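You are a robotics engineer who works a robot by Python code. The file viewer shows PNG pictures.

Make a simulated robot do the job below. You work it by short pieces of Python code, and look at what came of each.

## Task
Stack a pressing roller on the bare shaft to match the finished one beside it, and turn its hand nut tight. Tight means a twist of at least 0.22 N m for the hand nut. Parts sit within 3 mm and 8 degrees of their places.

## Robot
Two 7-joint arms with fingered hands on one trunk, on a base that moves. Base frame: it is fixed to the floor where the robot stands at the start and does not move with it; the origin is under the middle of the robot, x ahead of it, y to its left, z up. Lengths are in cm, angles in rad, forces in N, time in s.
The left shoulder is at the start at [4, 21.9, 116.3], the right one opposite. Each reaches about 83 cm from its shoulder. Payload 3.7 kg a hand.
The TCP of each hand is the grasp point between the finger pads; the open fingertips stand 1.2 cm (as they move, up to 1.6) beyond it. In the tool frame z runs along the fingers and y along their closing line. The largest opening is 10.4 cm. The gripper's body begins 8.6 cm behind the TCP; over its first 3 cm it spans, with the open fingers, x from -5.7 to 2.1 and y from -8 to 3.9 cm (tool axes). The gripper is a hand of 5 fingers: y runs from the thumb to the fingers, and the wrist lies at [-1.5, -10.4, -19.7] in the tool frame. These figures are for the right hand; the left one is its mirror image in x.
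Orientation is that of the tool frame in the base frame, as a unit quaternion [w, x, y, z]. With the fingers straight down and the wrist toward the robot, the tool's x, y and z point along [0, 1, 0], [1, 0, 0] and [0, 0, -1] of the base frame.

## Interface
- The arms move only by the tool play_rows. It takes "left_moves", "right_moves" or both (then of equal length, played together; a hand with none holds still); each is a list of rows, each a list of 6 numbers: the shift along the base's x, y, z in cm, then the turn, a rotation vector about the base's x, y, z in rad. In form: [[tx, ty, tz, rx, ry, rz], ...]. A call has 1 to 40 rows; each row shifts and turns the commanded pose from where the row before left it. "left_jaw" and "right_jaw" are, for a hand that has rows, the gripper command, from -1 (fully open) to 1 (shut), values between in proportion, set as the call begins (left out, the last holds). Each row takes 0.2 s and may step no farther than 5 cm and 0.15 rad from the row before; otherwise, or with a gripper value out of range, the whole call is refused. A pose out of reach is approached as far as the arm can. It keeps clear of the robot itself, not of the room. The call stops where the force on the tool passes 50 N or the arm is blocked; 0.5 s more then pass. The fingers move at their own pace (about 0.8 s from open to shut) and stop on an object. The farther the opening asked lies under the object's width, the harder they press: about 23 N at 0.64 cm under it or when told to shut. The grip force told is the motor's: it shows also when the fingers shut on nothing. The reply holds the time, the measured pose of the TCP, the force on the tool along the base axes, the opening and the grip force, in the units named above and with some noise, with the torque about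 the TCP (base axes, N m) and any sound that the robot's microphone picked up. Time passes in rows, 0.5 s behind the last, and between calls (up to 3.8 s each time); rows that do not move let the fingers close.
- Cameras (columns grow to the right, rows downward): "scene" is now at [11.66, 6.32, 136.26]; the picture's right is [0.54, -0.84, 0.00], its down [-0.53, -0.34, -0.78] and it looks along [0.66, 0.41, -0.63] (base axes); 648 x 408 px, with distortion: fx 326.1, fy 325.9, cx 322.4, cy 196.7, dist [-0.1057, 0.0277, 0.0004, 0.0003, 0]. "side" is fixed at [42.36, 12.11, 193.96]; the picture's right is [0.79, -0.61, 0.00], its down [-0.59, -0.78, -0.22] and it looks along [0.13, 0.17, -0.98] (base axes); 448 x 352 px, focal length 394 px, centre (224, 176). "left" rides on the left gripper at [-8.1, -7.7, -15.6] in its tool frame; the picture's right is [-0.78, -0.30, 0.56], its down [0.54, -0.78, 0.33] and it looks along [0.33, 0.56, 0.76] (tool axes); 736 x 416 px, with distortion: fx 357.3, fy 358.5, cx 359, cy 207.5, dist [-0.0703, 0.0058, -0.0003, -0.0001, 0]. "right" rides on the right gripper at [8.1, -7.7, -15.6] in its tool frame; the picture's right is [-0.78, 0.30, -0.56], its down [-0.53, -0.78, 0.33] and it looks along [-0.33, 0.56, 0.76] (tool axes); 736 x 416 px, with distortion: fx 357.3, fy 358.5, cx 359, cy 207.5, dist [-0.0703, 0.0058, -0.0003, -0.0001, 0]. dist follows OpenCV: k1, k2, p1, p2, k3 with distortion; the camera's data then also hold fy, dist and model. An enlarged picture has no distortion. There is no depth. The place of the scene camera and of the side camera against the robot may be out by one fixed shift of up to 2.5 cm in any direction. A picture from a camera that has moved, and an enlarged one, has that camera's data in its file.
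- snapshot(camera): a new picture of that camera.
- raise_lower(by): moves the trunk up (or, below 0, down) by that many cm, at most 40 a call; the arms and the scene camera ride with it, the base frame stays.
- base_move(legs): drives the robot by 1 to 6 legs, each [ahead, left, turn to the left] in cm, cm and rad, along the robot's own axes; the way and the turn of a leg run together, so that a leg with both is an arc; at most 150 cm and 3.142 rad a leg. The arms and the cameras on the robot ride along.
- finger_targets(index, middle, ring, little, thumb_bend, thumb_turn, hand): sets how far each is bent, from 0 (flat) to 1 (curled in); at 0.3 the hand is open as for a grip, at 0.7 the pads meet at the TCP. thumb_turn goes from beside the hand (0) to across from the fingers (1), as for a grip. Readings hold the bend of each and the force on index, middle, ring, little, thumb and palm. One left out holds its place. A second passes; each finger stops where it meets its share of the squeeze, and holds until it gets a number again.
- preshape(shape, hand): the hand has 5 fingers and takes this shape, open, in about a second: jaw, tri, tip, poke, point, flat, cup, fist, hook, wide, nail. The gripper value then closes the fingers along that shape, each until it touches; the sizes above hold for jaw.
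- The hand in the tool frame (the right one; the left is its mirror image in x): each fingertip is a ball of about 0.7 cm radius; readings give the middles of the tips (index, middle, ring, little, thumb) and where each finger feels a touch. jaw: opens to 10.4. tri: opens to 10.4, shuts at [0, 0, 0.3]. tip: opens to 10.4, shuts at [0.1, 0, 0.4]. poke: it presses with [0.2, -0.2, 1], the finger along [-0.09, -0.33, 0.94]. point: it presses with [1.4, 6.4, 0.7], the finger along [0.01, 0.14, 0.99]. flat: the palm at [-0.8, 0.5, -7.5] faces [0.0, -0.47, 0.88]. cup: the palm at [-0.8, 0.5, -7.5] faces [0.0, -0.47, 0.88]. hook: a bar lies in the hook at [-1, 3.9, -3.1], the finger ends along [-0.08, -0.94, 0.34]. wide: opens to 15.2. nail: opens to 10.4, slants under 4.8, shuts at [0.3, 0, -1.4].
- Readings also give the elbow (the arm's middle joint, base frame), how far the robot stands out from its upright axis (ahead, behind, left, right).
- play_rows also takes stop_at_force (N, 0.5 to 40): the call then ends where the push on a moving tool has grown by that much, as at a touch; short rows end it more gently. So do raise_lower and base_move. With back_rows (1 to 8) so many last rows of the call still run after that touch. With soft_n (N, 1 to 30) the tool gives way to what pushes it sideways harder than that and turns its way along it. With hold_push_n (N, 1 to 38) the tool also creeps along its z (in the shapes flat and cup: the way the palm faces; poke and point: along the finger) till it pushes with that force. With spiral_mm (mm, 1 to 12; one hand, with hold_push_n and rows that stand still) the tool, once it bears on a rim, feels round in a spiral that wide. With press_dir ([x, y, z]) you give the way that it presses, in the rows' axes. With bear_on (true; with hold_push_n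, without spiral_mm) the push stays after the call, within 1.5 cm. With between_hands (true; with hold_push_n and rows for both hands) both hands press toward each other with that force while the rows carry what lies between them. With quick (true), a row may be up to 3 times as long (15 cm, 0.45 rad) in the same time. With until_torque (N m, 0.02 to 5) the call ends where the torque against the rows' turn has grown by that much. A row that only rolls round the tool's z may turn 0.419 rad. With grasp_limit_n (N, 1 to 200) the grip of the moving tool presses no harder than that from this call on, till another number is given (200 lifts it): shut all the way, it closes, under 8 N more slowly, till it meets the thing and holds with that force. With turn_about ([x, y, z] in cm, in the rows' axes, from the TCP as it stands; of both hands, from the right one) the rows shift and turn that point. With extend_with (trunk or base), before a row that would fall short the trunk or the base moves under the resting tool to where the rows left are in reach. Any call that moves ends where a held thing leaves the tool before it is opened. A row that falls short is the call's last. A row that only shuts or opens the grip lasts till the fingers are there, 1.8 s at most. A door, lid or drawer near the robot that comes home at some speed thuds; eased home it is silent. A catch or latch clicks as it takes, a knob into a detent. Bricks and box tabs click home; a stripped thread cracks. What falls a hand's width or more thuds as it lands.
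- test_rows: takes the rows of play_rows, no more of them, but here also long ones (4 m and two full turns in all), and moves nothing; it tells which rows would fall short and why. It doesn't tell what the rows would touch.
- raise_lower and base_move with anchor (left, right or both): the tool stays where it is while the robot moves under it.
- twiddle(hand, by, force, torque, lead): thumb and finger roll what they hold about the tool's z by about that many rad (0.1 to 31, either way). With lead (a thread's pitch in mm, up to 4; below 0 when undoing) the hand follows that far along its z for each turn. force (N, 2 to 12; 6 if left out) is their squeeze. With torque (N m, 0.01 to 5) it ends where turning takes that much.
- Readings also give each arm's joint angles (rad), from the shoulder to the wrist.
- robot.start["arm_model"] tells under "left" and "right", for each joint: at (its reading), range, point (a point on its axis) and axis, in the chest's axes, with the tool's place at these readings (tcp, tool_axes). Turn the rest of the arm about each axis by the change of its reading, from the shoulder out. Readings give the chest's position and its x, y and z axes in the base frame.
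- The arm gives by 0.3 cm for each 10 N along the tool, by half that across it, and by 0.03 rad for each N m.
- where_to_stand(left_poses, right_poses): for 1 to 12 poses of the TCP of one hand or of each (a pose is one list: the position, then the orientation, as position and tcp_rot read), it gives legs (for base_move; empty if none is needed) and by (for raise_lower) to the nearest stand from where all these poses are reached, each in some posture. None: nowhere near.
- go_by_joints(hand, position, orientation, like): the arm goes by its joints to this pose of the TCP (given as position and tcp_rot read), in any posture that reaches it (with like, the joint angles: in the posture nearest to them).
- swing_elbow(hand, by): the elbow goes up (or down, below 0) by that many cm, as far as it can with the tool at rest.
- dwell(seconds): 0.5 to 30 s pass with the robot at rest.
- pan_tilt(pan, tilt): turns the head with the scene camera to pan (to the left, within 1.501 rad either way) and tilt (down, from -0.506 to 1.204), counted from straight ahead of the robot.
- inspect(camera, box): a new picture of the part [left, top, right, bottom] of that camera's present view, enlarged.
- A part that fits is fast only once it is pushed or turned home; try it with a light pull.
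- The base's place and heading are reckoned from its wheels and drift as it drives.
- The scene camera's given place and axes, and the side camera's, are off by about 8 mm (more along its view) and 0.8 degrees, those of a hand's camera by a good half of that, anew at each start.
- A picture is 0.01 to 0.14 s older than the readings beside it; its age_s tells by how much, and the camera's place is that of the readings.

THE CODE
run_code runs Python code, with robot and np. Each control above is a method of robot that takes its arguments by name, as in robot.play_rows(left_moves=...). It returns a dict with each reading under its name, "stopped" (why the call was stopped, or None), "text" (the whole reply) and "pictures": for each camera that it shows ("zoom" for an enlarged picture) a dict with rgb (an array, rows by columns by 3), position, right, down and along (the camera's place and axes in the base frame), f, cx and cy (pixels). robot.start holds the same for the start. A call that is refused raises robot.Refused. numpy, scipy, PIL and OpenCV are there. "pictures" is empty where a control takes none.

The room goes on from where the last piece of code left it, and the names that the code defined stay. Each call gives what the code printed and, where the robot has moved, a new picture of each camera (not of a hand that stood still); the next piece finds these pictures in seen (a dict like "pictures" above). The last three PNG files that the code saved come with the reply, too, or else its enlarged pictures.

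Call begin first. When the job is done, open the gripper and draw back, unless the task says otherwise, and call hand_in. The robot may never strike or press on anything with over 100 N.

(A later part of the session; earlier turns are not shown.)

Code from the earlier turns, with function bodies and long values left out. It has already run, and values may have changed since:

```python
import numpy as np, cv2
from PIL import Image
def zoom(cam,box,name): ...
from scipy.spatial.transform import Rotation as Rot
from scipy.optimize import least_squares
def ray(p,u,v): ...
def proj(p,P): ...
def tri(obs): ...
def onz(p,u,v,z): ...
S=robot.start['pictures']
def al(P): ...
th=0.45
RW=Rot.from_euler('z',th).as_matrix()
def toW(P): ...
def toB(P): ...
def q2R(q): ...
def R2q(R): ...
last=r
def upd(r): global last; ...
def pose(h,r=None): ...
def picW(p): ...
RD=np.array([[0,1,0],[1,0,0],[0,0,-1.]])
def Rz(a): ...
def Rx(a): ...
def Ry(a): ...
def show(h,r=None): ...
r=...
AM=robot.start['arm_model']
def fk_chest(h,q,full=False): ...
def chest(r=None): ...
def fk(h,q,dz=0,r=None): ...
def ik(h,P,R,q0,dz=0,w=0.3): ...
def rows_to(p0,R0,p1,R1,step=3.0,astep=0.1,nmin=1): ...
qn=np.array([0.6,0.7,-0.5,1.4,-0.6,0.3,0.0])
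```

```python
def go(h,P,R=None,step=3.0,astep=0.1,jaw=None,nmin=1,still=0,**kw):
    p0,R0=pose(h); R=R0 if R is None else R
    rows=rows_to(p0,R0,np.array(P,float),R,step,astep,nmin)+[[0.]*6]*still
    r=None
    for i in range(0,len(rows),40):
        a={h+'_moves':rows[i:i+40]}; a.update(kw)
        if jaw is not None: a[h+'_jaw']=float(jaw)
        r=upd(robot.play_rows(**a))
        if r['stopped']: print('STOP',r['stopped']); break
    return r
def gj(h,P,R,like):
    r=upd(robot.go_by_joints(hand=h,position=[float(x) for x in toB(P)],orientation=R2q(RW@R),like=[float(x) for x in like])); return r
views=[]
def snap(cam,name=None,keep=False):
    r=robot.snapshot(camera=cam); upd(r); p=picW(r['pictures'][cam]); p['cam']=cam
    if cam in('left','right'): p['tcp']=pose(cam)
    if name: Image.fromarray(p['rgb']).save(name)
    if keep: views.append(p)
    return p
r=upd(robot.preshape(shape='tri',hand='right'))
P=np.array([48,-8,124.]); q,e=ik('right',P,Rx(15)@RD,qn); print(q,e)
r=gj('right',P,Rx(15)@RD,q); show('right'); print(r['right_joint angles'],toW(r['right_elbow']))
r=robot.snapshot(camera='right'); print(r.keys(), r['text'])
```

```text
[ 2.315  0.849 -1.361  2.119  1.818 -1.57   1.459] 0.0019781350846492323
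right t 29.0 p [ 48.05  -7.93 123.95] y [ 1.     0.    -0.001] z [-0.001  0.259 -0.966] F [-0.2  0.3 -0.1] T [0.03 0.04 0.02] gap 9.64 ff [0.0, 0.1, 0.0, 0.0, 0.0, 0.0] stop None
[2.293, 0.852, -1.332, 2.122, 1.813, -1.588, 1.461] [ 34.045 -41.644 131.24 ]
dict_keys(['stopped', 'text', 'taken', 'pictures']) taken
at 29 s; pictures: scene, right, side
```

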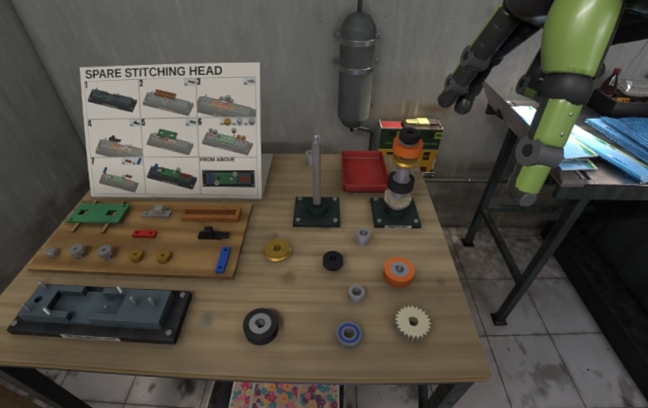

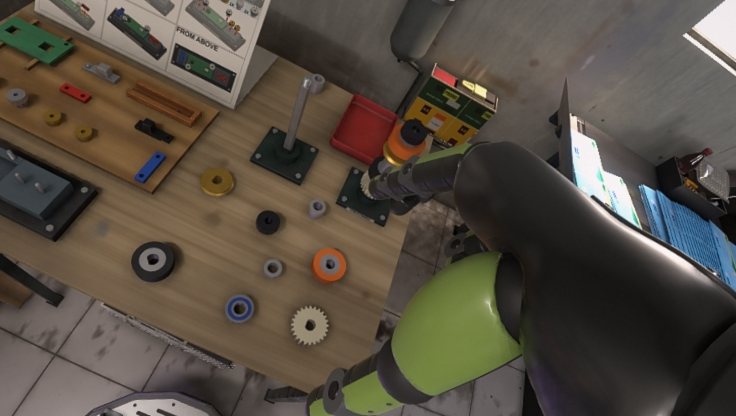

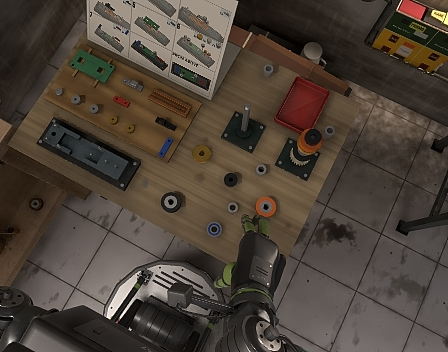

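```python
snap('right',keep=True)
plan=[((56,-12,110),Rx(15)@RD),((56,4,108),Rz(10)@Rx(5)@RD),((64,-4,117),Rz(35)@Rx(15)@RD),((70,-16,118),Rx(10)@RD),((56,-18,106),Rz(45)@Rx(15)@RD),((52,-8,99),Rx(15)@RD),((52,-20,100),Rz(-20)@Rx(25)@RD),((60,-22,103),Ry(-30)@Rx(30)@RD)]
q=np.array(last['right_joint angles'])
for P,R in plan:
    q,e=ik('right',np.array(P,float),R,q); print(q.round(2),round(e,2),fk('right',q)[2][3].round(0))
for P,R in plan:
    r=go('right',P,R,still=2); show('right')
    if r['stopped']: break
    snap('right',keep=True)
def montage(ims,cols,name,scale=1.0):
    ims=[cv2.resize(i,None,fx=scale,fy=scale,interpolation=cv2.INTER_AREA) if scale!=1 else i for i in ims]
    h=max(i.shape[0] for i in ims); w=max(i.shape[1] for i in ims); n=len(ims); rws=(n+cols-1)//cols
    M=np.zeros((rws*h,cols*w,3),np.uint8)
    for k,i in enumerate(ims): M[(k//cols)*h:(k//cols)*h+i.shape[0],(k%cols)*w:(k%cols)*w+i.shape[1]]=i
    Image.fromarray(M).save(name)
montage([v['rgb'] for v in views[1:5]],2,'a.png'); montage([v['rgb'] for v in views[5:]],2,'b.png')
```

```text
[ 1.87  1.01 -1.44  2.23  1.39 -1.35  1.35] 0.0 [ 35. -45. 122.]
[ 1.99  0.42 -1.62  2.02  1.33 -1.36  1.53] 0.0 [ 45. -30. 128.]
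[ 1.81  0.64 -1.29  1.57  1.74 -1.3   0.48] 0.0 [ 43. -37. 123.]
[ 1.96  0.76 -1.46  1.53  1.48 -1.39  0.86] 0.0 [ 40. -40. 126.]
[ 1.41  1.16 -1.1   1.93  1.86 -1.25  0.06] 0.0 [ 32. -48. 115.]
[ 1.56  0.94 -1.51  2.45  0.97 -1.36  1.66] 0.01 [ 38. -44. 116.]
[ 1.46  1.43 -1.41  2.49  1.   -1.16  1.67] 0.92 [ 24. -50. 116.]
[ 0.22  1.54 -0.39  2.28  0.51 -0.35  1.47] 0.0 [ 20. -51. 115.]
right t 34.1 p [ 55.9  -11.99 110.04] y [ 1.     0.002 -0.001] z [-0.001  0.259 -0.966] F [-0.  -0.1  0.6] T [ 0.03  0.05 -0.02] gap 9.64 ff [0.1, 0.0, 0.1, 0.1, 0.0, 0.0] stop None
right t 36.2 p [ 56.14   3.98 108.01] y [0.985 0.172 0.001] z [-0.014  0.085 -0.996] F [ 0.3  0.5 -0.6] T [ 0.01  0.02 -0.01] gap 9.64 ff [0.1, 0.0, 0.0, 0.0, 0.0, 0.1] stop None
right t 38.1 p [ 63.98  -3.95 117.18] y [0.822 0.57  0.003] z [-0.148  0.217 -0.965] F [ 0.   0.8 -0.6] T [-0.02  0.01 -0.03] gap 9.64 ff [0.1, 0.0, 0.0, 0.0, 0.0, 0.1] stop None
right t 41.2 p [ 70.19 -16.22 117.97] y [1.    0.004 0.001] z [-0.     0.172 -0.985] F [-0.1 -0.3 -0.2] T [ 0.01  0.   -0.01] gap 9.64 ff [0.1, 0.0, 0.0, 0.1, 0.1, 0.1] stop None
right t 44.4 p [ 56.02 -17.85 105.82] y [ 0.706  0.708 -0.002] z [-0.186  0.183 -0.965] F [0.8 0.1 0.9] T [ 0.03 -0.04  0.02] gap 9.64 ff [0.0, 0.0, 0.0, 0.1, 0.0, 0.1] stop None
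right t 46.9 p [51.7  -7.97 98.84] y [ 1.    -0.004 -0.   ] z [ 0.001  0.253 -0.967] F [ 0.2  0.1 -0.2] T [-0.01 -0.03  0.  ] gap 9.64 ff [0.0, 0.1, 0.0, 0.0, 0.0, 0.1] stop None
right t 48.2 p [ 52.03 -14.    99.69] y [ 0.985 -0.171 -0.003] z [ 0.056  0.339 -0.939] F [ 0.1  0.5 -0.2] T [ 0.02  0.   -0.02] gap 9.64 ff [0.0, 0.0, 0.1, 0.0, 0.1, 0.1] stop None
right t 50.3 p [ 60.02 -22.02 102.97] y [0.863 0.002 0.505] z [ 0.436  0.502 -0.747] F [-0.1  0.6 -0.1] T [-0.02 -0.01  0.04] gap 9.64 ff [0.1, 0.0, 0.1, 0.0, 0.1, 0.0] stop None
at 51 s; pictures: scene, right, side, a.png, b.png
```

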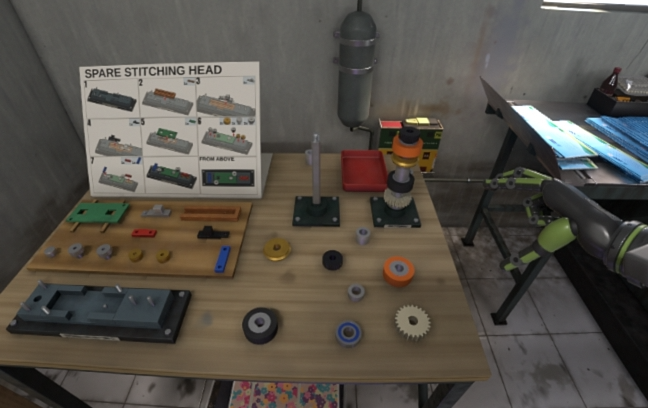

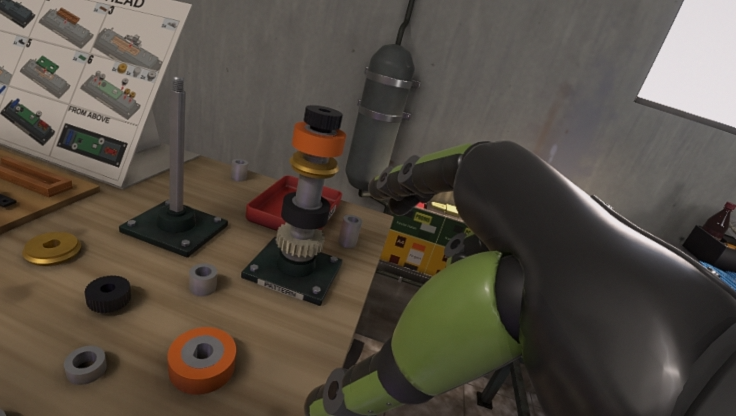

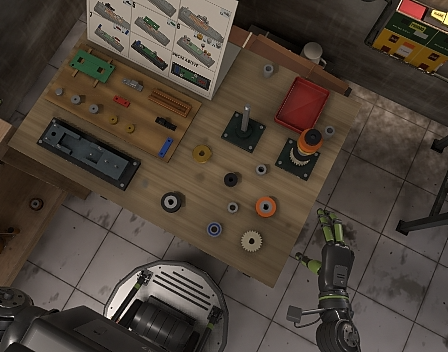

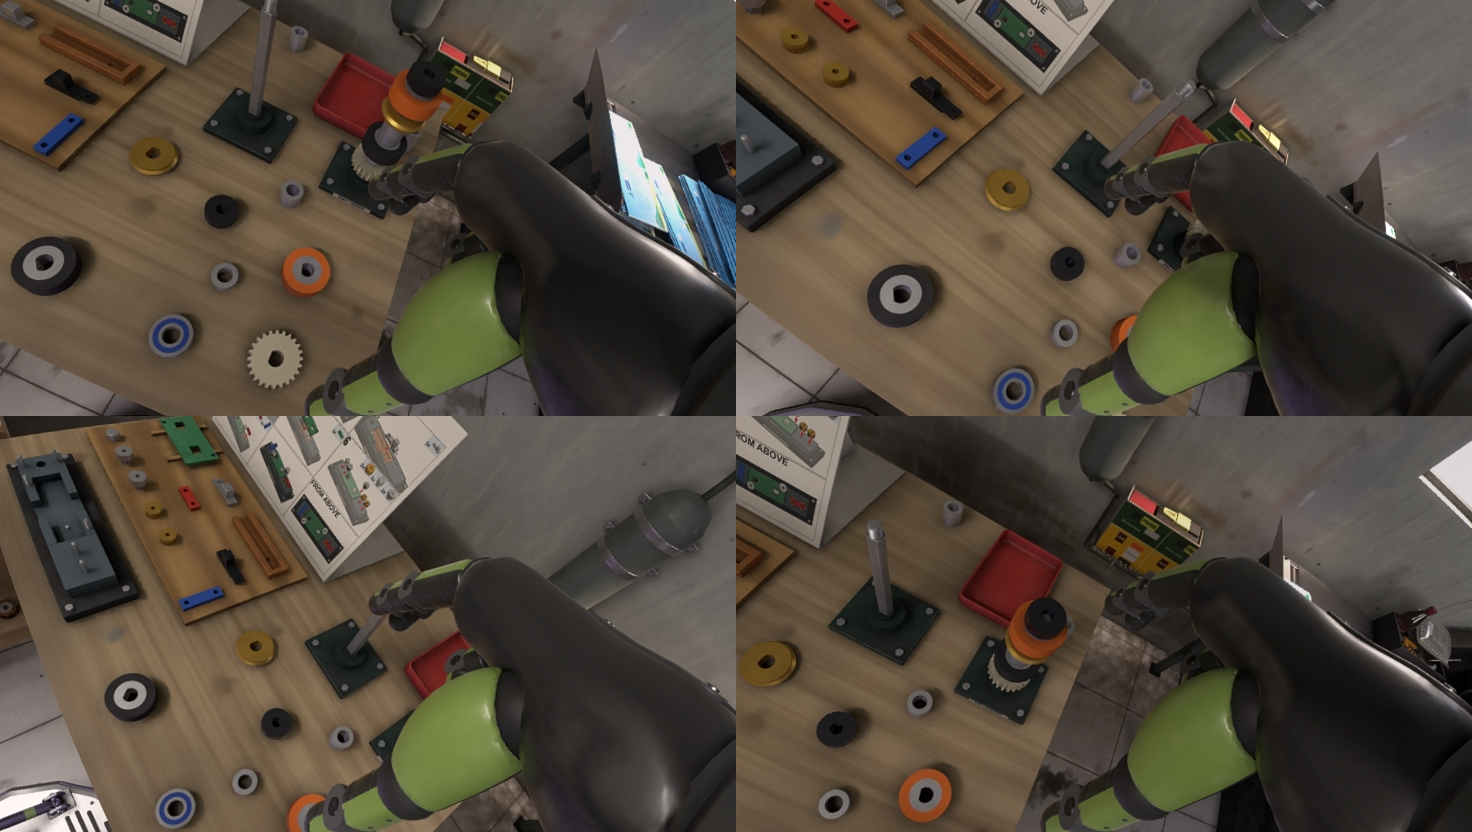

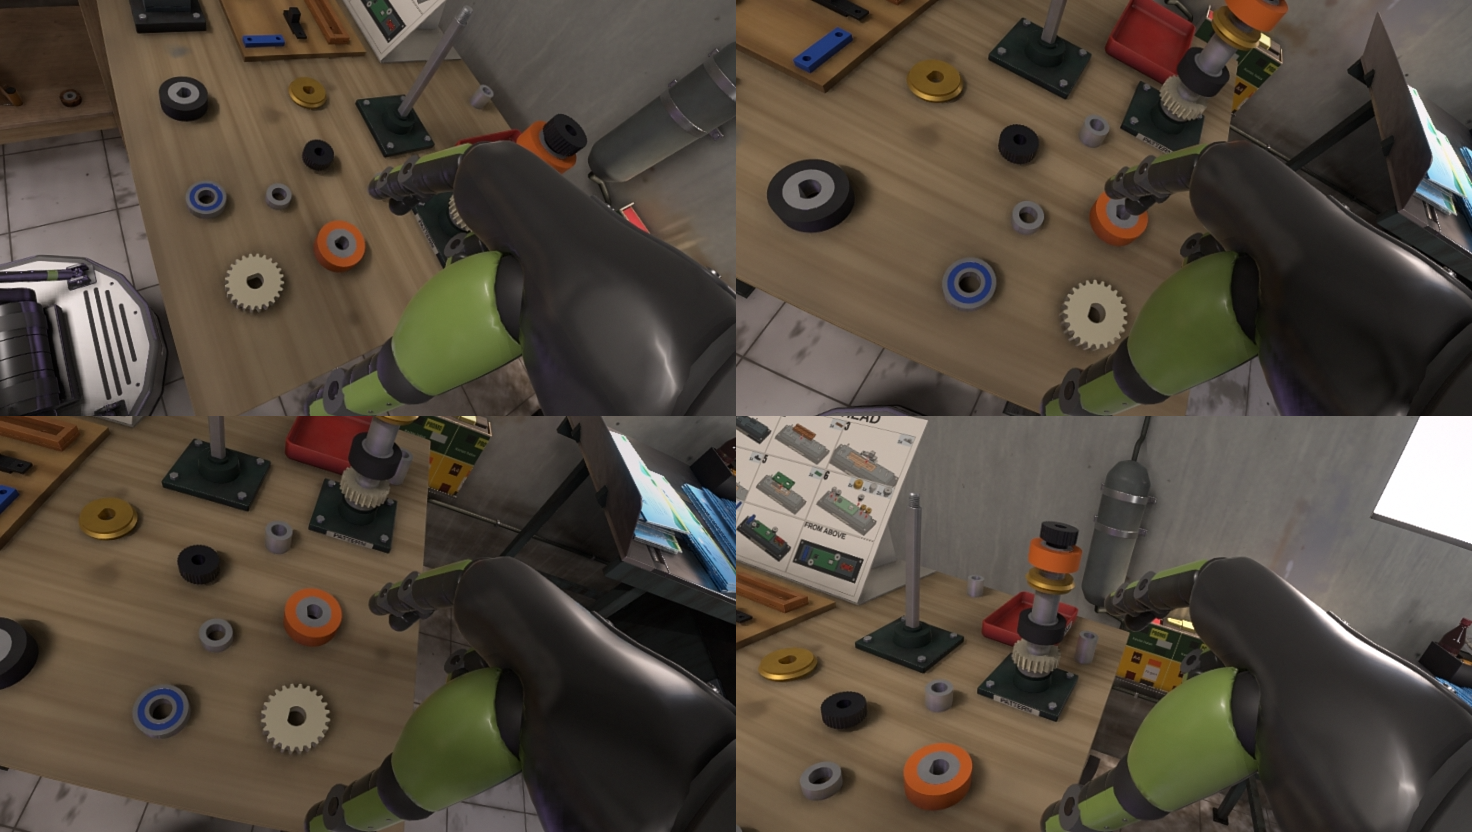

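```python
zp1=picW(zoom('right',[255,95,385,215],'a.png')); zp2=picW(zoom('right',[235,185,385,305],'b.png')); zp3=picW(zoom('right',[120,65,250,150],'c.png'))
sift=cv2.SIFT_create(nfeatures=4000,contrastThreshold=0.012)
def handmask(cam):
    m=np.full((416,736),255,np.uint8)
    poly=np.array([[300,416],[300,385],[385,330],[385,290],[430,245],[360,215],[360,165],[460,132],[530,132],[736,280],[736,416]])
    if cam=='left': poly[:,0]=718-poly[:,0]; poly[-2:,0]=0
    if cam in('left','right'): cv2.fillPoly(m,[poly],0); return m
    return None
def feats(p):
    g=cv2.cvtColor(p['rgb'],cv2.COLOR_RGB2GRAY); m=handmask(p['cam']) if g.shape==(416,736) else None
    k,d=sift.detectAndCompute(g,m)
    p['kp']=np.array([x.pt for x in k])-0.25; d=np.sqrt(d/d.sum(1,keepdims=True)); p['de']=d.astype(np.float32)
    p['nx']=normpts(p,p['kp'])
def normpts(p,uv):
    uv=np.atleast_2d(np.array(uv,float))
    K=np.array([[p['f'],0,p['cx']],[0,p.get('fy',p['f']),p['cy']],[0,0,1]])
    return cv2.undistortPointsIter(uv[:,None,:],K,np.array(p.get('dist',np.zeros(5)),float),None,None,(3,50,1e-9))[:,0]
def camRT(p):
    R=np.stack([p['right'],p['down'],p['along']],1); U,_,Vt=np.linalg.svd(R); return U@Vt,np.array(p['position'])
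def tracks_of(vs,thr=0.6,ratio=0.8):
    par={}
    def find(x):
        while par.setdefault(x,x)!=x: x=par[x]
        return x
    bf=cv2.BFMatcher()
    for i in range(len(vs)):
        for j in range(i+1,len(vs)):
            ms=[m for m,n in bf.knnMatch(vs[i]['de'],vs[j]['de'],k=2) if m.distance<ratio*n.distance]
            Ri,ti=camRT(vs[i]);Rj,tj=camRT(vs[j])
            for m in ms:
                a=Ri@np.r_[vs[i]['nx'][m.queryIdx],1]; b=Rj@np.r_[vs[j]['nx'][m.trainIdx],1]
                s=np.linalg.lstsq(np.c_[a,-b],tj-ti,rcond=None)[0]
                if s.min()<8 or s.max()>150: continue
                if np.linalg.norm(ti+a*s[0]-tj-b*s[1])<thr*s.mean()/30: par[find((i,m.queryIdx))]=find((j,m.trainIdx))
    T={}
    for x in list(par): T.setdefault(find(x),[]).append(x)
    return [t for t in T.values() if len(t)>=3 and len({i for i,_ in t})==len(t)]
for v in views: feats(v)
TR=tracks_of(views); print(len(TR),[sum(any(i==k for i,_ in t) for t in TR) for k in range(len(views))])
def mounted(p,m):
    R,t=camRT(p); return R@Rot.from_rotvec(m[3:]).as_matrix(), t+R@m[:3]
def ba(vs,TR,groups,sp=0.05,sr=0.0012,m0=None):
    G=sorted(set(groups)); nv=len(vs)
    vi=np.array([i for t in TR for i,_ in t]); ti=np.array([k for k,t in enumerate(TR) for _ in t]); nx=np.array([vs[i]['nx'][j] for t in TR for i,j in t]); ff=np.array([vs[i]['f'] for i in vi])
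    w=np.ones(len(vi))
    def poses(x):
        Rs=[];ts=[]
        for k,v in enumerate(vs):
            g=G.index(groups[k]); R,t=mounted(v,x[6*g:6*g+6]); d=x[6*len(G)+6*k:6*len(G)+6*k+6]
            c=t+R@np.array([0,0,0.]) 
            Rs.append(Rot.from_rotvec(d[3:]).as_matrix()@R); ts.append(t+d[:3])
        return np.array(Rs),np.array(ts)
    def res(x,ret=False):
        Rs,ts=poses(x); d=np.einsum('nij,nj->ni',Rs[vi],np.c_[nx,np.ones(len(nx))]); d/=np.linalg.norm(d,axis=1,keepdims=True)
        M=(np.eye(3)-d[:,:,None]*d[:,None,:])*w[:,None,None]; A=np.zeros((len(TR),3,3))+1e-9*np.eye(3); b=np.zeros((len(TR),3)); np.add.at(A,ti,M); np.add.at(b,ti,np.einsum('nij,nj->ni',M,ts[vi]))
        X=np.linalg.solve(A,b[...,None])[...,0]; c=np.einsum('nji,nj->ni',Rs[vi],X[ti]-ts[vi]); e=(c[:,:2]/c[:,2:]-nx)*ff[:,None]
        if ret: return e,X,Rs,ts
        pr=x[6*len(G):].reshape(nv,6)/np.r_[[sp]*3,[sr]*3]; pm=x[:6*len(G)].reshape(-1,6)/np.r_[[0.8]*3,[0.015]*3]
        return np.r_[(e*w[:,None]).ravel()/0.5,pr.ravel(),pm.ravel()]
    x=np.zeros(6*len(G)+6*nv)
    for it,thr in enumerate([6,2.5,1.3,1.0,1.0]):
        e=res(x,True)[0]; en=np.linalg.norm(e,axis=1); bad=np.zeros(len(TR),bool); np.logical_or.at(bad,ti,en>thr*1.3); 
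        w=np.ones(len(vi)); e=res(x,True)[0]; en=np.linalg.norm(e,axis=1); bad=np.zeros(len(TR),bool); np.logical_or.at(bad,ti,en>thr*1.3); w=np.where(bad[ti],1e-3,1.0)
        s=least_squares(res,x,x_scale=np.tile([1,1,1,.03,.03,.03],len(x)//6)); x=s.x
    e,X,Rs,ts=res(x,True); cov=np.linalg.inv(s.jac.T@s.jac)
    print('good',(~bad).sum(),'rms',np.sqrt((e[w>0.5]**2).mean()))
    for g,n in enumerate(G): print(n,x[6*g:6*g+3],np.degrees(x[6*g+3:6*g+6]),'sd',np.sqrt(np.diag(cov))[6*g:6*g+6])
    print((x[6*len(G):].reshape(nv,6)*[1,1,1,57.3,57.3,57.3]).round(2))
    return {n:x[6*g:6*g+6] for g,n in enumerate(G)},Rs,ts,X[~bad]
MT,Rs,ts,X=ba(views,TR,['right']*len(views))
```

```text
372 [259, 213, 143, 157, 135, 110, 124, 139, 105]
good 270 rms 0.31118481785374175
right [-0.482 -0.353  0.784] [-0.125 -0.118  0.176] sd [0.074 0.079 0.109 0.001 0.001 0.001]
[[ 0.03  0.02  0.   -0.01  0.01  0.01]
 [ 0.02 -0.03  0.03 -0.08 -0.04  0.02]
 [-0.06  0.    0.01  0.   -0.02 -0.02]
 [-0.05  0.01 -0.09 -0.11  0.03  0.  ]
 [ 0.05 -0.04  0.03  0.07  0.02 -0.05]
 [ 0.04 -0.01  0.03  0.07 -0.02  0.02]
 [-0.03  0.03  0.05  0.04  0.02  0.04]
 [ 0.01  0.   -0.07  0.06  0.01 -0.07]
 [-0.01  0.01  0.01 -0.06 -0.04  0.01]]
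at 53 s; pictures: a.png, b.png, c.png
```

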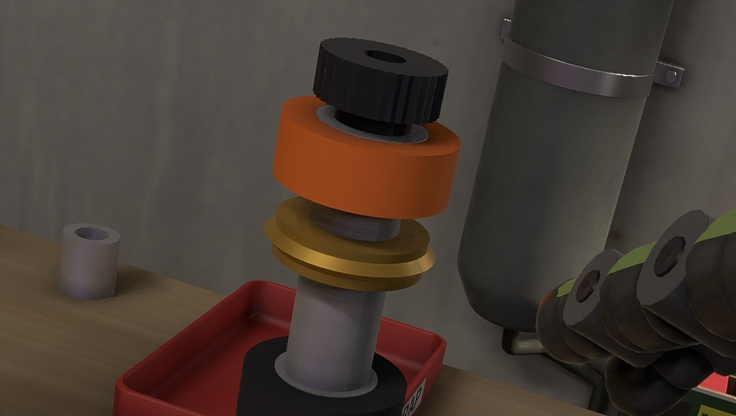

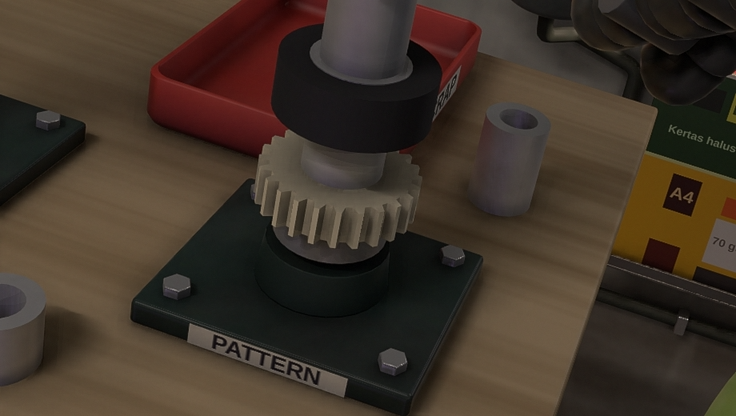

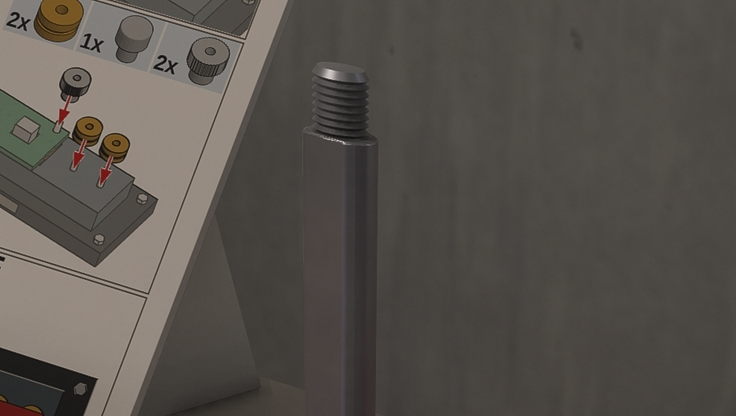

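```python
def fix(p):
    q=dict(p)
    if p['cam'] in MT:
        R,t=mounted(p,MT[p['cam']]); q['right'],q['down'],q['along'],q['position']=R[:,0],R[:,1],R[:,2],t
    return q
V=[]
for v,R,t in zip(views,Rs,ts):
    q=dict(v); q['right'],q['down'],q['along'],q['position']=R[:,0],R[:,1],R[:,2],t; V.append(q)
def zm(cam,box,name=None):
    r=robot.inspect(camera=cam,box=[int(round(b)) for b in box]); p=picW(r['pictures']['zoom']); p['cam']=cam
    if name: Image.fromarray(p['rgb']).save(name)
    return fix(p)
# camera in tool frame
CT={}
for h,s in (('right',1),('left',-1)):
    p=S[h]; Rt=q2R(robot.start[h+'_tcp_rot']); R,t=camRT(p); CT[h]=(Rt.T@R,np.array([8.1*s,-7.7,-15.6]))
def tcp_for_cam(h,pos,az,el,roll=0):
    Rc=Rz(az)@Ry(-el)@np.array([[0,0,1],[-1,0,0],[0,-1,0.]])@Rz(roll)
    Rt=Rc@CT[h][0].T; return np.array(pos,float)-Rt@CT[h][1],Rt
P,R=tcp_for_cam('right',(51,-10,103),-27,-8); print(P,R)
q,e=ik('right',P,R,last['right_joint angles']); print(q,e,fk('right',q)[2])
_go=go
def go(h,P,R=None,**kw):
    r=_go(h,P,R,**kw); p,Rr=pose(h)
    if not r['stopped'] and np.linalg.norm(p-np.array(P))>0.7 and 'hold_push_n' not in kw: print('SHORT',p,P,[l for l in r['text'].split('\n') if ':' not in l or 'short' in l])
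    return r
r=go('right',P,R,still=2); show('right')
pv=fix(snap('right'))
uv=proj(pv,[[78.8,-13,108],[78.8,-13,97],[78.8,-13,86]]); print(uv)
zs=[]
for (u,v),n in zip([(uv[0]+uv[1])/2,(uv[1]+uv[2])/2],'ab'):
    zs.append(zm('right',[u-130,v-75,u+130,v+75],n+'.png'))
```

```text
[ 67.249 -18.159  96.865] [[ 0.125  0.452  0.883]
 [ 0.808 -0.563  0.174]
 [ 0.576  0.692 -0.436]]
[ 0.056  0.36  -0.338  2.119 -0.791 -0.788  1.609] 0.0012403622185395695 [[ 17.376 -12.364 116.113]
 [ 17.364 -19.214 116.1  ]
 [ 17.868 -22.557 107.208]
 [ 20.933 -29.732  86.32 ]
 [ 29.346 -25.824  88.729]
 [ 44.922 -16.933  97.375]
 [ 50.297 -18.027  97.749]]
right t 57.5 p [ 67.19 -17.94  96.85] y [ 0.451 -0.565  0.691] z [ 0.883  0.171 -0.437] F [ 0.  -0.1  0.3] T [-0.02 -0.    0.02] gap 9.64 ff [0.0, 0.0, 0.0, 0.0, 0.0, 0.0] stop None
[[225.66   85.045]
 [232.944 240.427]
 [242.128 376.324]]
at 58 s; pictures: scene, right, side, a.png, b.png
```

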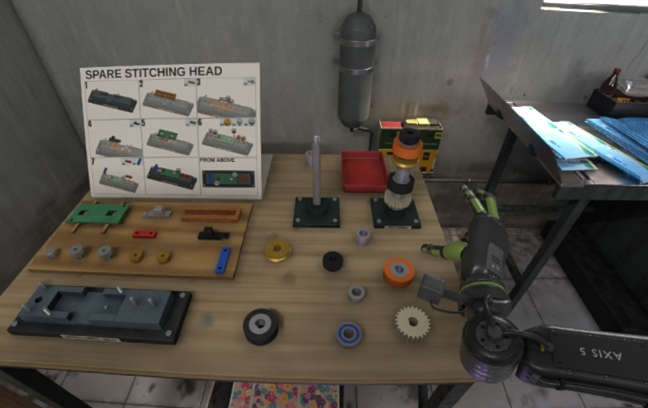

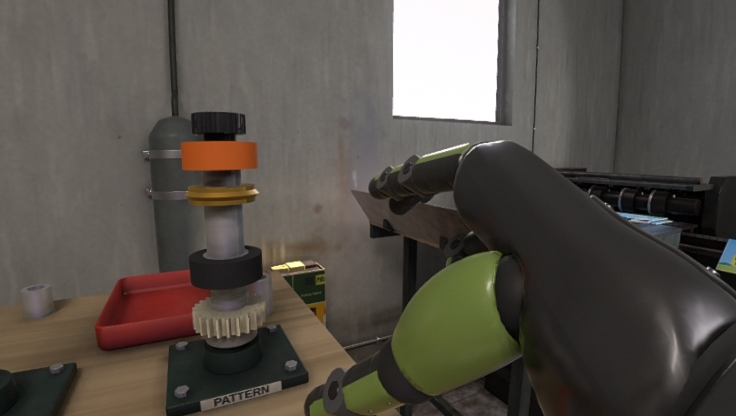

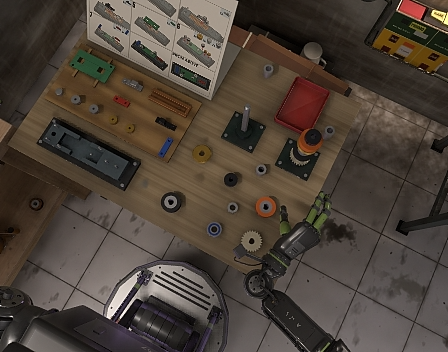

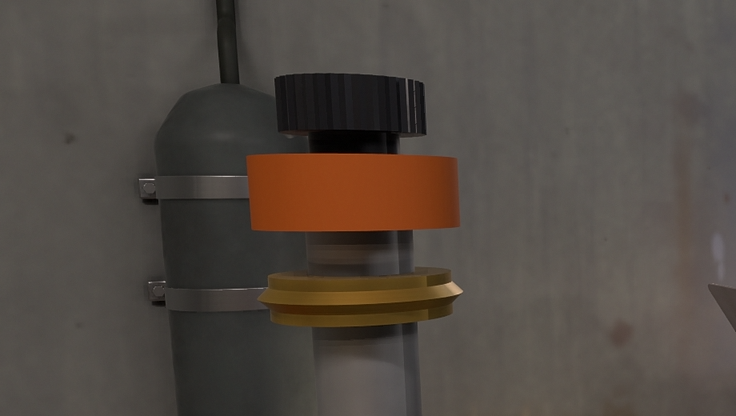

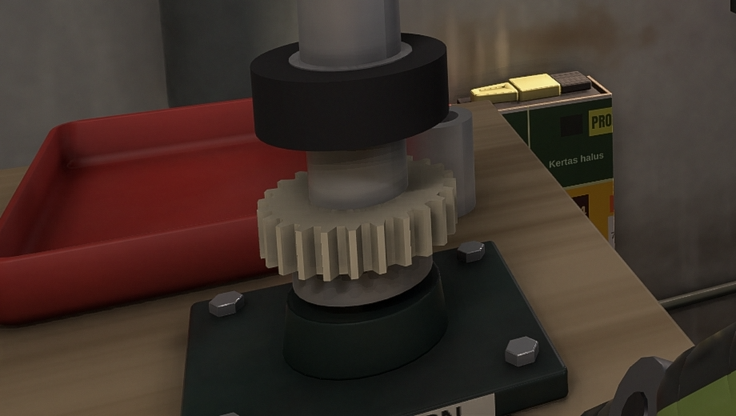

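```python
V.append(pv)
zs.append(zm('right',[0,255,122,335],'c.png'))
r=go('right',(60,-20,106),Ry(-25)@Rx(25)@RD); show('right')
from scipy.ndimage import map_coordinates, gaussian_filter
def sm(p):
    if 'sm' not in p: p['sm']=np.stack([gaussian_filter(np.sqrt(p['rgb'][...,c].astype(float))*16,0.7) for c in range(3)],0)
    return p['sm']
def circ(c,r,ang): return np.stack([c[0]+r*np.cos(ang),c[1]+r*np.sin(ang),np.full(len(ang),c[2])],1)
HM={h:handmask(h) for h in('left','right')}
def edgepts(p,P,Pn,win,mask=True,gmin=2.0):
    uv=proj(p,P); t=proj(p,Pn)-uv; t/=np.linalg.norm(t,axis=1,keepdims=True); n=np.c_[t[:,1],-t[:,0]]
    s=np.arange(-win,win+0.01,0.25); q=uv[:,None,:]+n[:,None,:]*s[None,:,None]
    I=np.stack([map_coordinates(c,[q[...,1]-0.5*0,q[...,0]-0.5*0],order=1,mode='nearest') for c in sm(p)],-1)
    g=np.linalg.norm(np.gradient(I,0.25,axis=1),axis=-1); g=gaussian_filter(g,[0,1.5]); k=(g*np.exp(-0.5*(s/win/1.2)**2)).argmax(1)
    H,W_=p['rgb'].shape[:2]; ok=(k>0)&(k<len(s)-1)&(g[np.arange(len(k)),k]>gmin)&(uv[:,0]>2)&(uv[:,0]<W_-3)&(uv[:,1]>2)&(uv[:,1]<H-3)&((P-p['position'])@p['along']>3)
    if mask and 'dist' in p and p['cam'] in HM: ok&=HM[p['cam']][np.clip(uv[:,1].astype(int),0,H-1),np.clip(uv[:,0].astype(int),0,W_-1)]>0
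    return uv+n*s[k][:,None],n,ok
def fitcirc(vs,c,r,wins=(0.3,0.2,0.12,0.08),fixz=False,fixr=False,arc=None,quiet=False):
    x=np.r_[c,r].astype(float); x0=x.copy(); 
    for w in wins:
        obs=[]
        for p in vs:
            ang=np.linspace(0,2*np.pi,60,endpoint=False)
            if arc is not None: d=p['position']-x[:3]; ang=np.arctan2(d[1],d[0])+np.radians(np.linspace(*arc,40))
            sc=p['f']/np.linalg.norm(x[:3]-p['position'])
            uv,n,ok=edgepts(p,circ(x,x[3],ang),circ(x,x[3],ang+0.01),max(1.25,w*sc))
            if ok.sum()>5: obs.append((p,ang[ok],uv[ok],n[ok],sc))
        def f(x): return np.concatenate([((proj(p,circ(x,x[3],a))-uv)*n).sum(1)/sc for p,a,uv,n,sc in obs]+[[(x[2]-x0[2])*(100 if fixz else 0),(x[3]-x0[3])*(100 if fixr else 0)]])
        s=least_squares(f,x,loss='cauchy',f_scale=max(w/4,0.025)); x=s.x
    if not quiet: print('  c',x[:3].round(3),'r',x[3].round(3),'n',len(s.fun),'med',np.median(abs(s.fun)).round(3))
    return x
def ortho(p,c,half=3.5,n=280):
    g=(np.arange(n)-(n-1)/2)*2*half/n
    P=np.stack([c[0]-g[:,None]+0*g[None,:],c[1]-g[None,:]+0*g[:,None],np.full((n,n),c[2])],-1).reshape(-1,3)
    uv=proj(p,P).reshape(n,n,2).astype(np.float32)
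    return cv2.remap(p['rgb'],uv[...,0],uv[...,1],cv2.INTER_CUBIC)
init={'gear':[(1,275,358),(5,254,281),(7,296,300),(0,310,325)],'bearing':[(1,172,334),(5,206,196),(7,161,292),(0,240,307)],
'orange':[(1,307,269),(5,342,242),(7,314,195),(8,204,351)],'black':[(1,44,262),(2,165,294),(5,183,92),(6,73,189)],
'brass':[(1,153,153),(2,273,187),(7,107,98),(8,52,244)],'nut':[(1,221,207),(2,331,262),(7,198,143),(8,107,285)],
's1':[(1,224,273),(2,328,331),(7,216,215),(8,85,359)],'s2':[(1,292,189),(3,341,319),(7,279,115),(8,203,271)],
'sp3':[(1,299,33),(2,407,84),(4,217,91),(8,239,162),(9,36,288)],'pnut':[(1,429,73),(4,312,195),(5,568,130),(8,324,110)],'stop':[(4,139,108),(2,453,87),(5,467,10),(8,179,79)]}
C0={}
for k,o in init.items():
    C0[k],e=tri([(V[i],u,v) for i,u,v in o]); print(k,C0[k],e)
```

```text
right t 62.8 p [ 60.07 -20.23 105.95] y [ 0.907 -0.003  0.422] z [ 0.383  0.425 -0.82 ] F [-0.  -0.1 -0.5] T [ 0.03 -0.01 -0.01] gap 9.64 ff [0.0, 0.1, 0.0, 0.1, 0.0, 0.0] stop None
gear [ 54.071 -11.074  87.074] [0.06, 0.07, 0.03, 0.04]
bearing [52.411 -0.831 87.149] [0.05, 0.06, 0.06, 0.11]
orange [ 64.053 -10.45   87.763] [0.04, 0.04, 0.03, 0.04]
black [53.456 12.915 87.873] [0.04, 0.02, 0.03, 0.02]
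brass [69.564 11.981 86.96 ] [0.05, 0.01, 0.02, 0.03]
nut [66.395  1.492 87.878] [0.09, 0.27, 0.12, 0.19]
s1 [59.998 -2.395 86.822] [0.06, 0.09, 0.1, 0.05]
s2 [72.614 -4.721 88.003] [0.09, 0.22, 0.16, 0.09]
sp3 [100.366   6.445  88.691] [0.16, 0.33, 0.06, 0.15, 0.3]
pnut [ 80.651 -12.461 106.032] [0.1, 0.11, 0.16, 0.11]
stop [ 80.665   4.423 105.15 ] [0.09, 0.17, 0.05, 0.08]
at 63 s; pictures: scene, right, side, c.png
```

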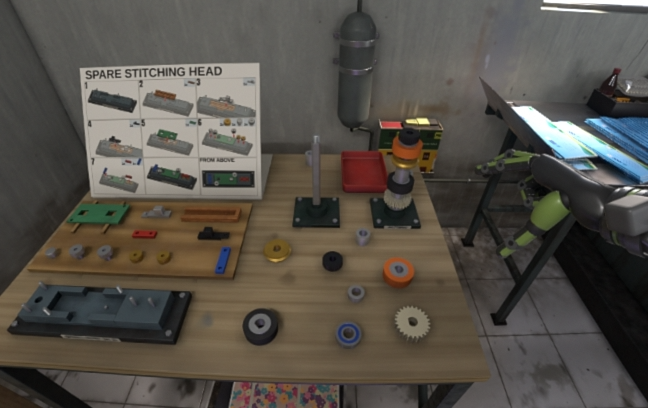

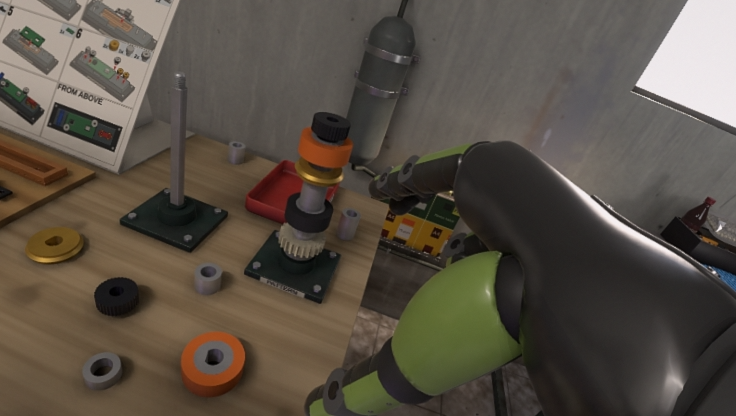

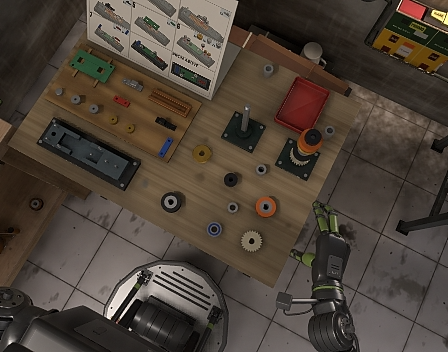

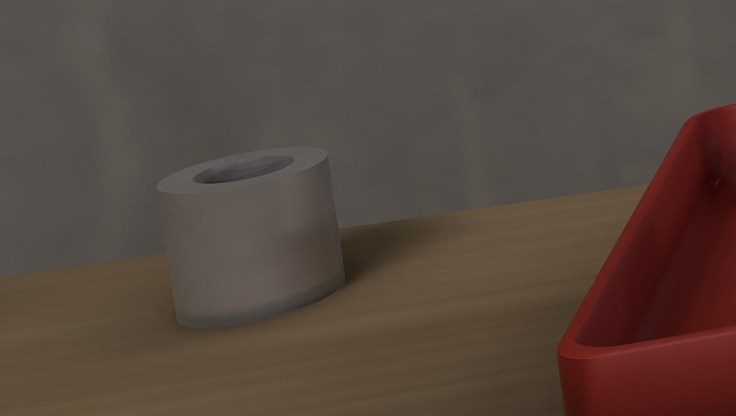

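```python
C0['sp4'],e=tri([(V[8],352,219),(V[9],262,278),(picW(S['side']),329,131)][:2]+[(fix(snap('right')),350,211)]); print(C0['sp4'],e)
C={}
for k,r0 in {'bearing':1.75,'orange':2.5,'black':2.5,'brass':2.2,'nut':1.8,'s1':1.3,'s2':1.3}.items():
    print(k); C[k]=fitcirc(V[:9],C0[k],r0)
print('holes')
for k in ['gear','bearing','orange','black','brass','s1','s2']: fitcirc(V[:9],C0[k],0.75,wins=(0.2,0.12,0.08))
def draw(p,circs,name=None,scale=1,col=(0,255,0)):
    im=cv2.resize(p['rgb'],None,fx=scale,fy=scale,interpolation=cv2.INTER_CUBIC).copy()
    for x in circs:
        uv=(proj(p,circ(x,x[3],np.linspace(0,2*np.pi,72)))+0.5)*scale-0.5
        for u,v in uv: cv2.circle(im,(int(round(u*16)),int(round(v*16))),10,col,-1,cv2.LINE_AA,4)
    if name: Image.fromarray(im).save(name)
    return im
def nearz(p,u,v,c,r,far=False):
    o,d=ray(p,u,v); a=d[:2]@d[:2]; b=2*d[:2]@(o[:2]-c[:2]); cc=(o[:2]-c[:2])@(o[:2]-c[:2])-r*r
    t=(-b+(1 if far else -1)*np.sqrt(max(b*b-4*a*cc,0)))/(2*a); return round(float((o+t*d)[2]),2)
def axis_from(sil):
    # sil: list of (p,(uL,vL),(uR,vR))
    def f(x):
        o_=[]
        for p,*pp in sil:
            for s,(u,v) in zip((1,-1),pp):
                o,d=ray(p,u,v); d=d[:2]/np.linalg.norm(d[:2]); o_.append((x[0]-o[0])*d[1]-(x[1]-o[1])*d[0]-s*x[2])
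        return o_
    return f
s=least_squares(axis_from([(zs[0],(248.5,190),(459,190)),(zp1,(276,140),(456,175))]),[80.6,-12.4,2.5]); print(s.x,s.fun)
pc=np.array([80.62,-12.45])
for n,p,u,v,r_ in [('nut top',0,350,73,1.8),('nut bot',0,350,130,1.8),('or top',0,350,154,2.5),('or bot',0,350,231,2.5),('brass top',0,355,277,2.2),('brass bot',0,358,326,2.2),('sp on brass',0,360,275,1.3),('sp on black',1,352,67,1.3),('black top',1,352,80,2.5),('black bot',1,355,149,2.5),('sp on gear',1,358,210,1.3),('gear top',1,355,229,2.5),('gear bot',1,357,279,2.5),('bear bot',1,360,305,1.75),('boss bot',1,362,377,2.1)]:
    print(n,nearz(zs[p],u,v,pc,r_))
print('sp3',nearz(zs[2],245,192,C0['sp3'],1.3),nearz(zs[2],260,319,C0['sp3'],1.3))
print('sp4',nearz(zp2,515,138,C0['sp4'],1.3),nearz(zp2,500,215,C0['sp4'],1.3))
Xt=X[(X[:,0]>46)&(X[:,0]<100)&(abs(X[:,1])<18)&(abs(X[:,2]-85.5)<1.5)]; print(np.sort(Xt[:,2]).round(2))
```

```text
[ 89.779 -16.904  90.304] [0.07, 0.37, 0.31]
bearing
  c [52.332 -0.774 87.027] r 1.629 n 422 med 0.001
orange
  c [ 63.874 -10.433  87.916] r 2.7 n 401 med 0.004
black
  c [53.468 12.966 87.778] r 2.693 n 376 med 0.002
brass
  c [69.389 11.947 87.069] r 2.461 n 540 med 0.033
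nut
  c [66.305  1.338 87.891] r 1.863 n 535 med 0.027
s1
  c [59.783 -2.532 87.104] r 1.403 n 542 med 0.001
s2
  c [72.521 -4.809 88.139] r 1.408 n 466 med 0.002
holes
  c [ 54.066 -11.091  87.293] r 0.78 n 301 med 0.022
  c [52.348 -0.785 87.04 ] r 0.8 n 422 med 0.014
  c [ 63.909 -10.481  87.981] r 0.771 n 362 med 0.029
  c [53.505 12.955 87.845] r 0.779 n 362 med 0.019
  c [69.472 11.935 87.11 ] r 0.784 n 542 med 0.03
  c [59.812 -2.526 87.104] r 0.797 n 542 med 0.015
  c [72.576 -4.805 88.118] r 0.8 n 482 med 0.003
[ 81.668 -12.731   2.856] [-0.036  0.033  0.037 -0.032]
nut top 106.17
nut bot 104.73
or top 104.1
or bot 102.16
brass top 100.96
brass bot 99.67
sp on brass 100.93
sp on black 95.58
black top 95.55
black bot 93.59
sp on gear 91.31
gear top 91.29
gear bot 89.81
bear bot 88.62
boss bot 86.59
sp3 88.68 85.72
sp4 89.8 85.87
[85.06 85.39 85.43 85.54 85.59 85.64 85.68 85.71 85.78 85.8  85.89 85.9  85.91 85.98 85.99 86.06 86.08 86.16 86.21 86.23 86.25 86.25 86.26 86.27 86.27 86.29
 86.34 86.4  86.4  86.49 86.51 86.61 86.62 86.63 86.66 86.71 86.73 86.78 86.82 86.94 86.97 86.97]
at 65 s; pictures: none, as the robot has not moved
```

```python
TOP={'gear':[54.07,-11.09,87.25],'bearing':[52.34,-0.78,87.0],'orange':[63.9,-10.45,87.85],'black':[53.48,12.96,87.8],'brass':[69.45,11.94,87.1],'nut':[66.3,1.34,87.85],'s1':[59.8,-2.53,87.05],'s2':[72.55,-4.8,88.1]}
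best={'gear':[7,5,1],'black':[6,2,1],'orange':[7,4,1],'brass':[4,2,7]}
ims=[]
for j in range(3):
    for k in best: ims.append(ortho(V[best[k][j]],TOP[k],3.0,360))
montage(ims,4,'a.png')
P,R=tcp_for_cam('right',(66,-3,122),20,-60); print(P,R)
q,e=ik('right',np.array([74,-4,114.]),Rx(20)@RD,last['right_joint angles']); print(q,e)
```

```text
[ 71.94   -0.724 103.895] [[ 0.013  0.995 -0.103]
 [ 0.831  0.047  0.554]
 [ 0.556 -0.093 -0.826]]
[ 1.78   0.515 -1.384  1.408  1.367 -1.248  1.05 ] 0.0005663090574106212
at 65 s; pictures: a.png
```

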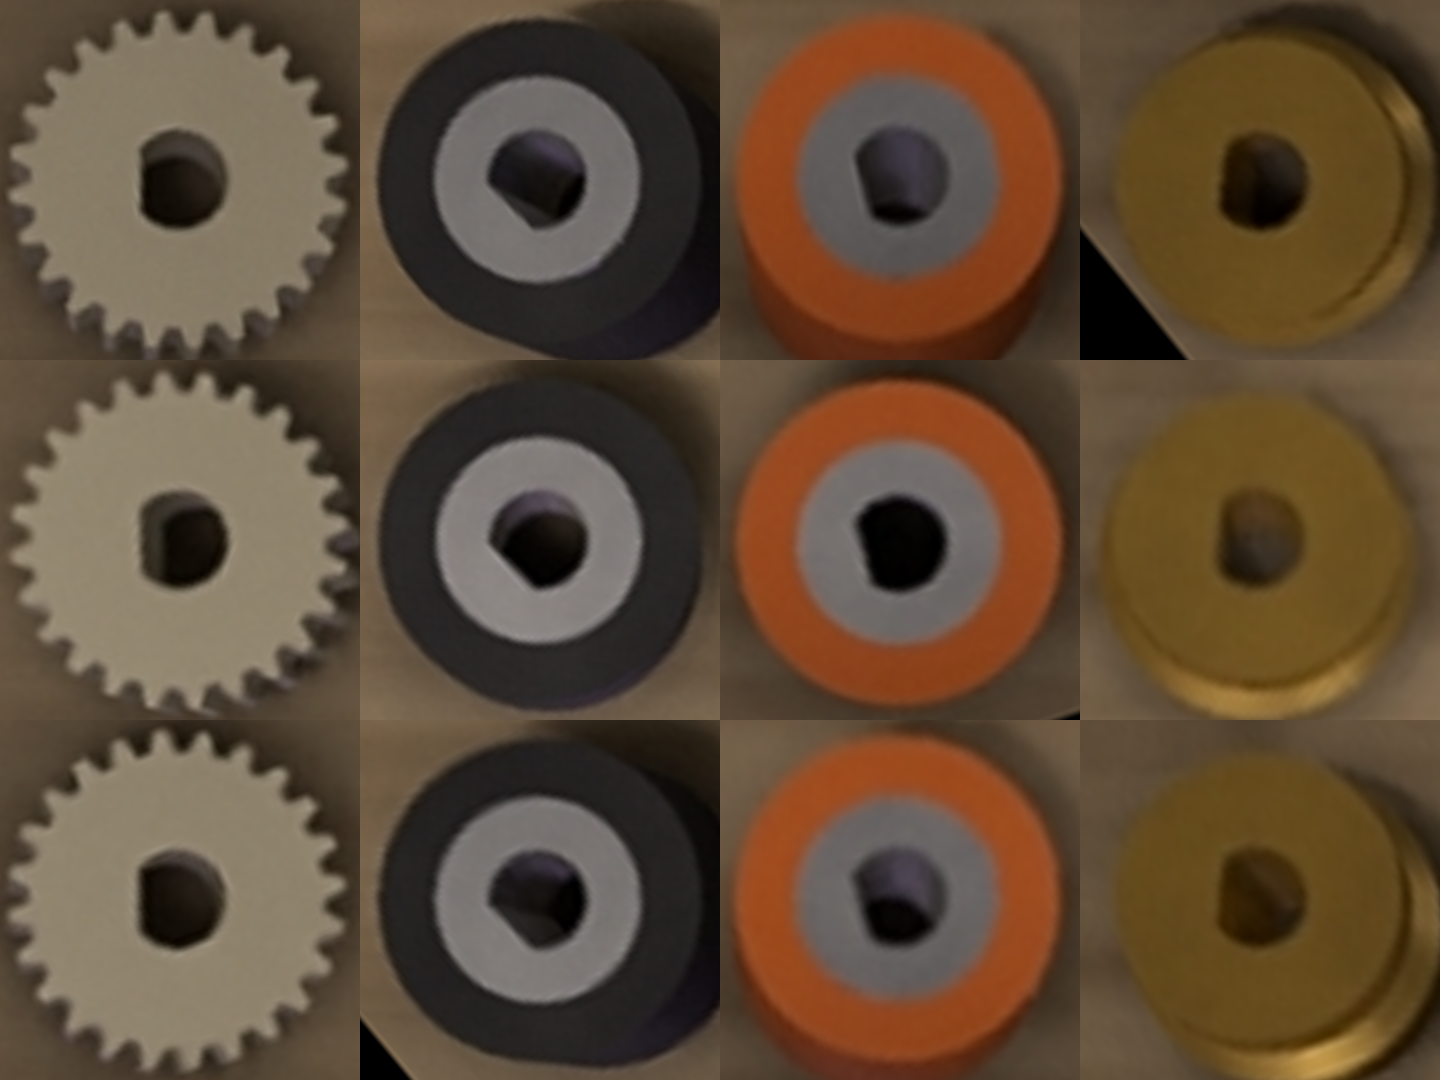

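```python
r=go('right',(62,-12,116),Rx(20)@RD)
def look(cam,c,half,name=None):
    p=fix(snap(cam)); u,v=proj(p,c)[0]; hh=max(half*p['f']/((np.array(c)-p['position'])@p['along']),35); H,W_=p['rgb'].shape[:2]; hw=hh*W_/H
    u=np.clip(u,hw,W_-hw); v=np.clip(v,hh,H-hh)
    return zm(cam,[u-hw,v-hh,u+hw,v+hh],name)
ST=np.array([80.66,4.42,105.15])
shv=[]
for P,R in [((79,-6,112),Rx(8)@RD),((80,2,111),Rz(10)@Ry(8)@Rx(5)@RD),((77,-7,112),Rz(35)@Rx(25)@RD)]:
    q,e=ik('right',np.array(P,float),R,last['right_joint angles']); print(q,e)
    r=go('right',P,R,still=2); show('right')
    snap('right',keep=True); shv.append(look('right',ST-[0,0,1],2.0))
montage([p['rgb'] for p in shv]+[views[-1]['rgb']],2,'a.png')
montage([ortho(p,ST-[0,0,1.45],1.5,450) for p in shv],3,'b.png')
```

```text
[ 1.779  0.362 -1.432  1.121  1.29  -1.297  0.829] 0.0007058740297118705
right t 70.6 p [ 78.95  -5.83 112.41] y [1.    0.    0.002] z [ 0.002  0.14  -0.99 ] F [-0.2 -0.1  1.3] T [-0.01  0.   -0.01] gap 9.64 ff [0.1, 0.1, 0.0, 0.0, 0.0, 0.0] stop None
[ 1.789 -0.03  -1.375  0.54   1.39  -1.359  0.438] 0.007453399502709017
right t 73.5 p [ 80.16   1.96 110.86] y [ 0.976  0.169 -0.139] z [-0.151  0.061 -0.987] F [-0.7  0.2  0.5] T [-0.01  0.   -0.01] gap 9.64 ff [0.0, 0.0, 0.0, 0.0, 0.0, 0.1] stop None
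[ 1.621  0.369 -1.082  0.788  1.736 -1.379 -0.049] 0.0014587925720206405
right t 76.1 p [ 76.79  -7.04 111.92] y [0.818 0.576 0.   ] z [-0.242  0.343 -0.908] F [-0.6 -0.3 -0.1] T [-0.02 -0.01  0.  ] gap 9.64 ff [0.0, 0.1, 0.0, 0.0, 0.0, 0.0] stop None
at 77 s; pictures: scene, right, side, a.png, b.png
```

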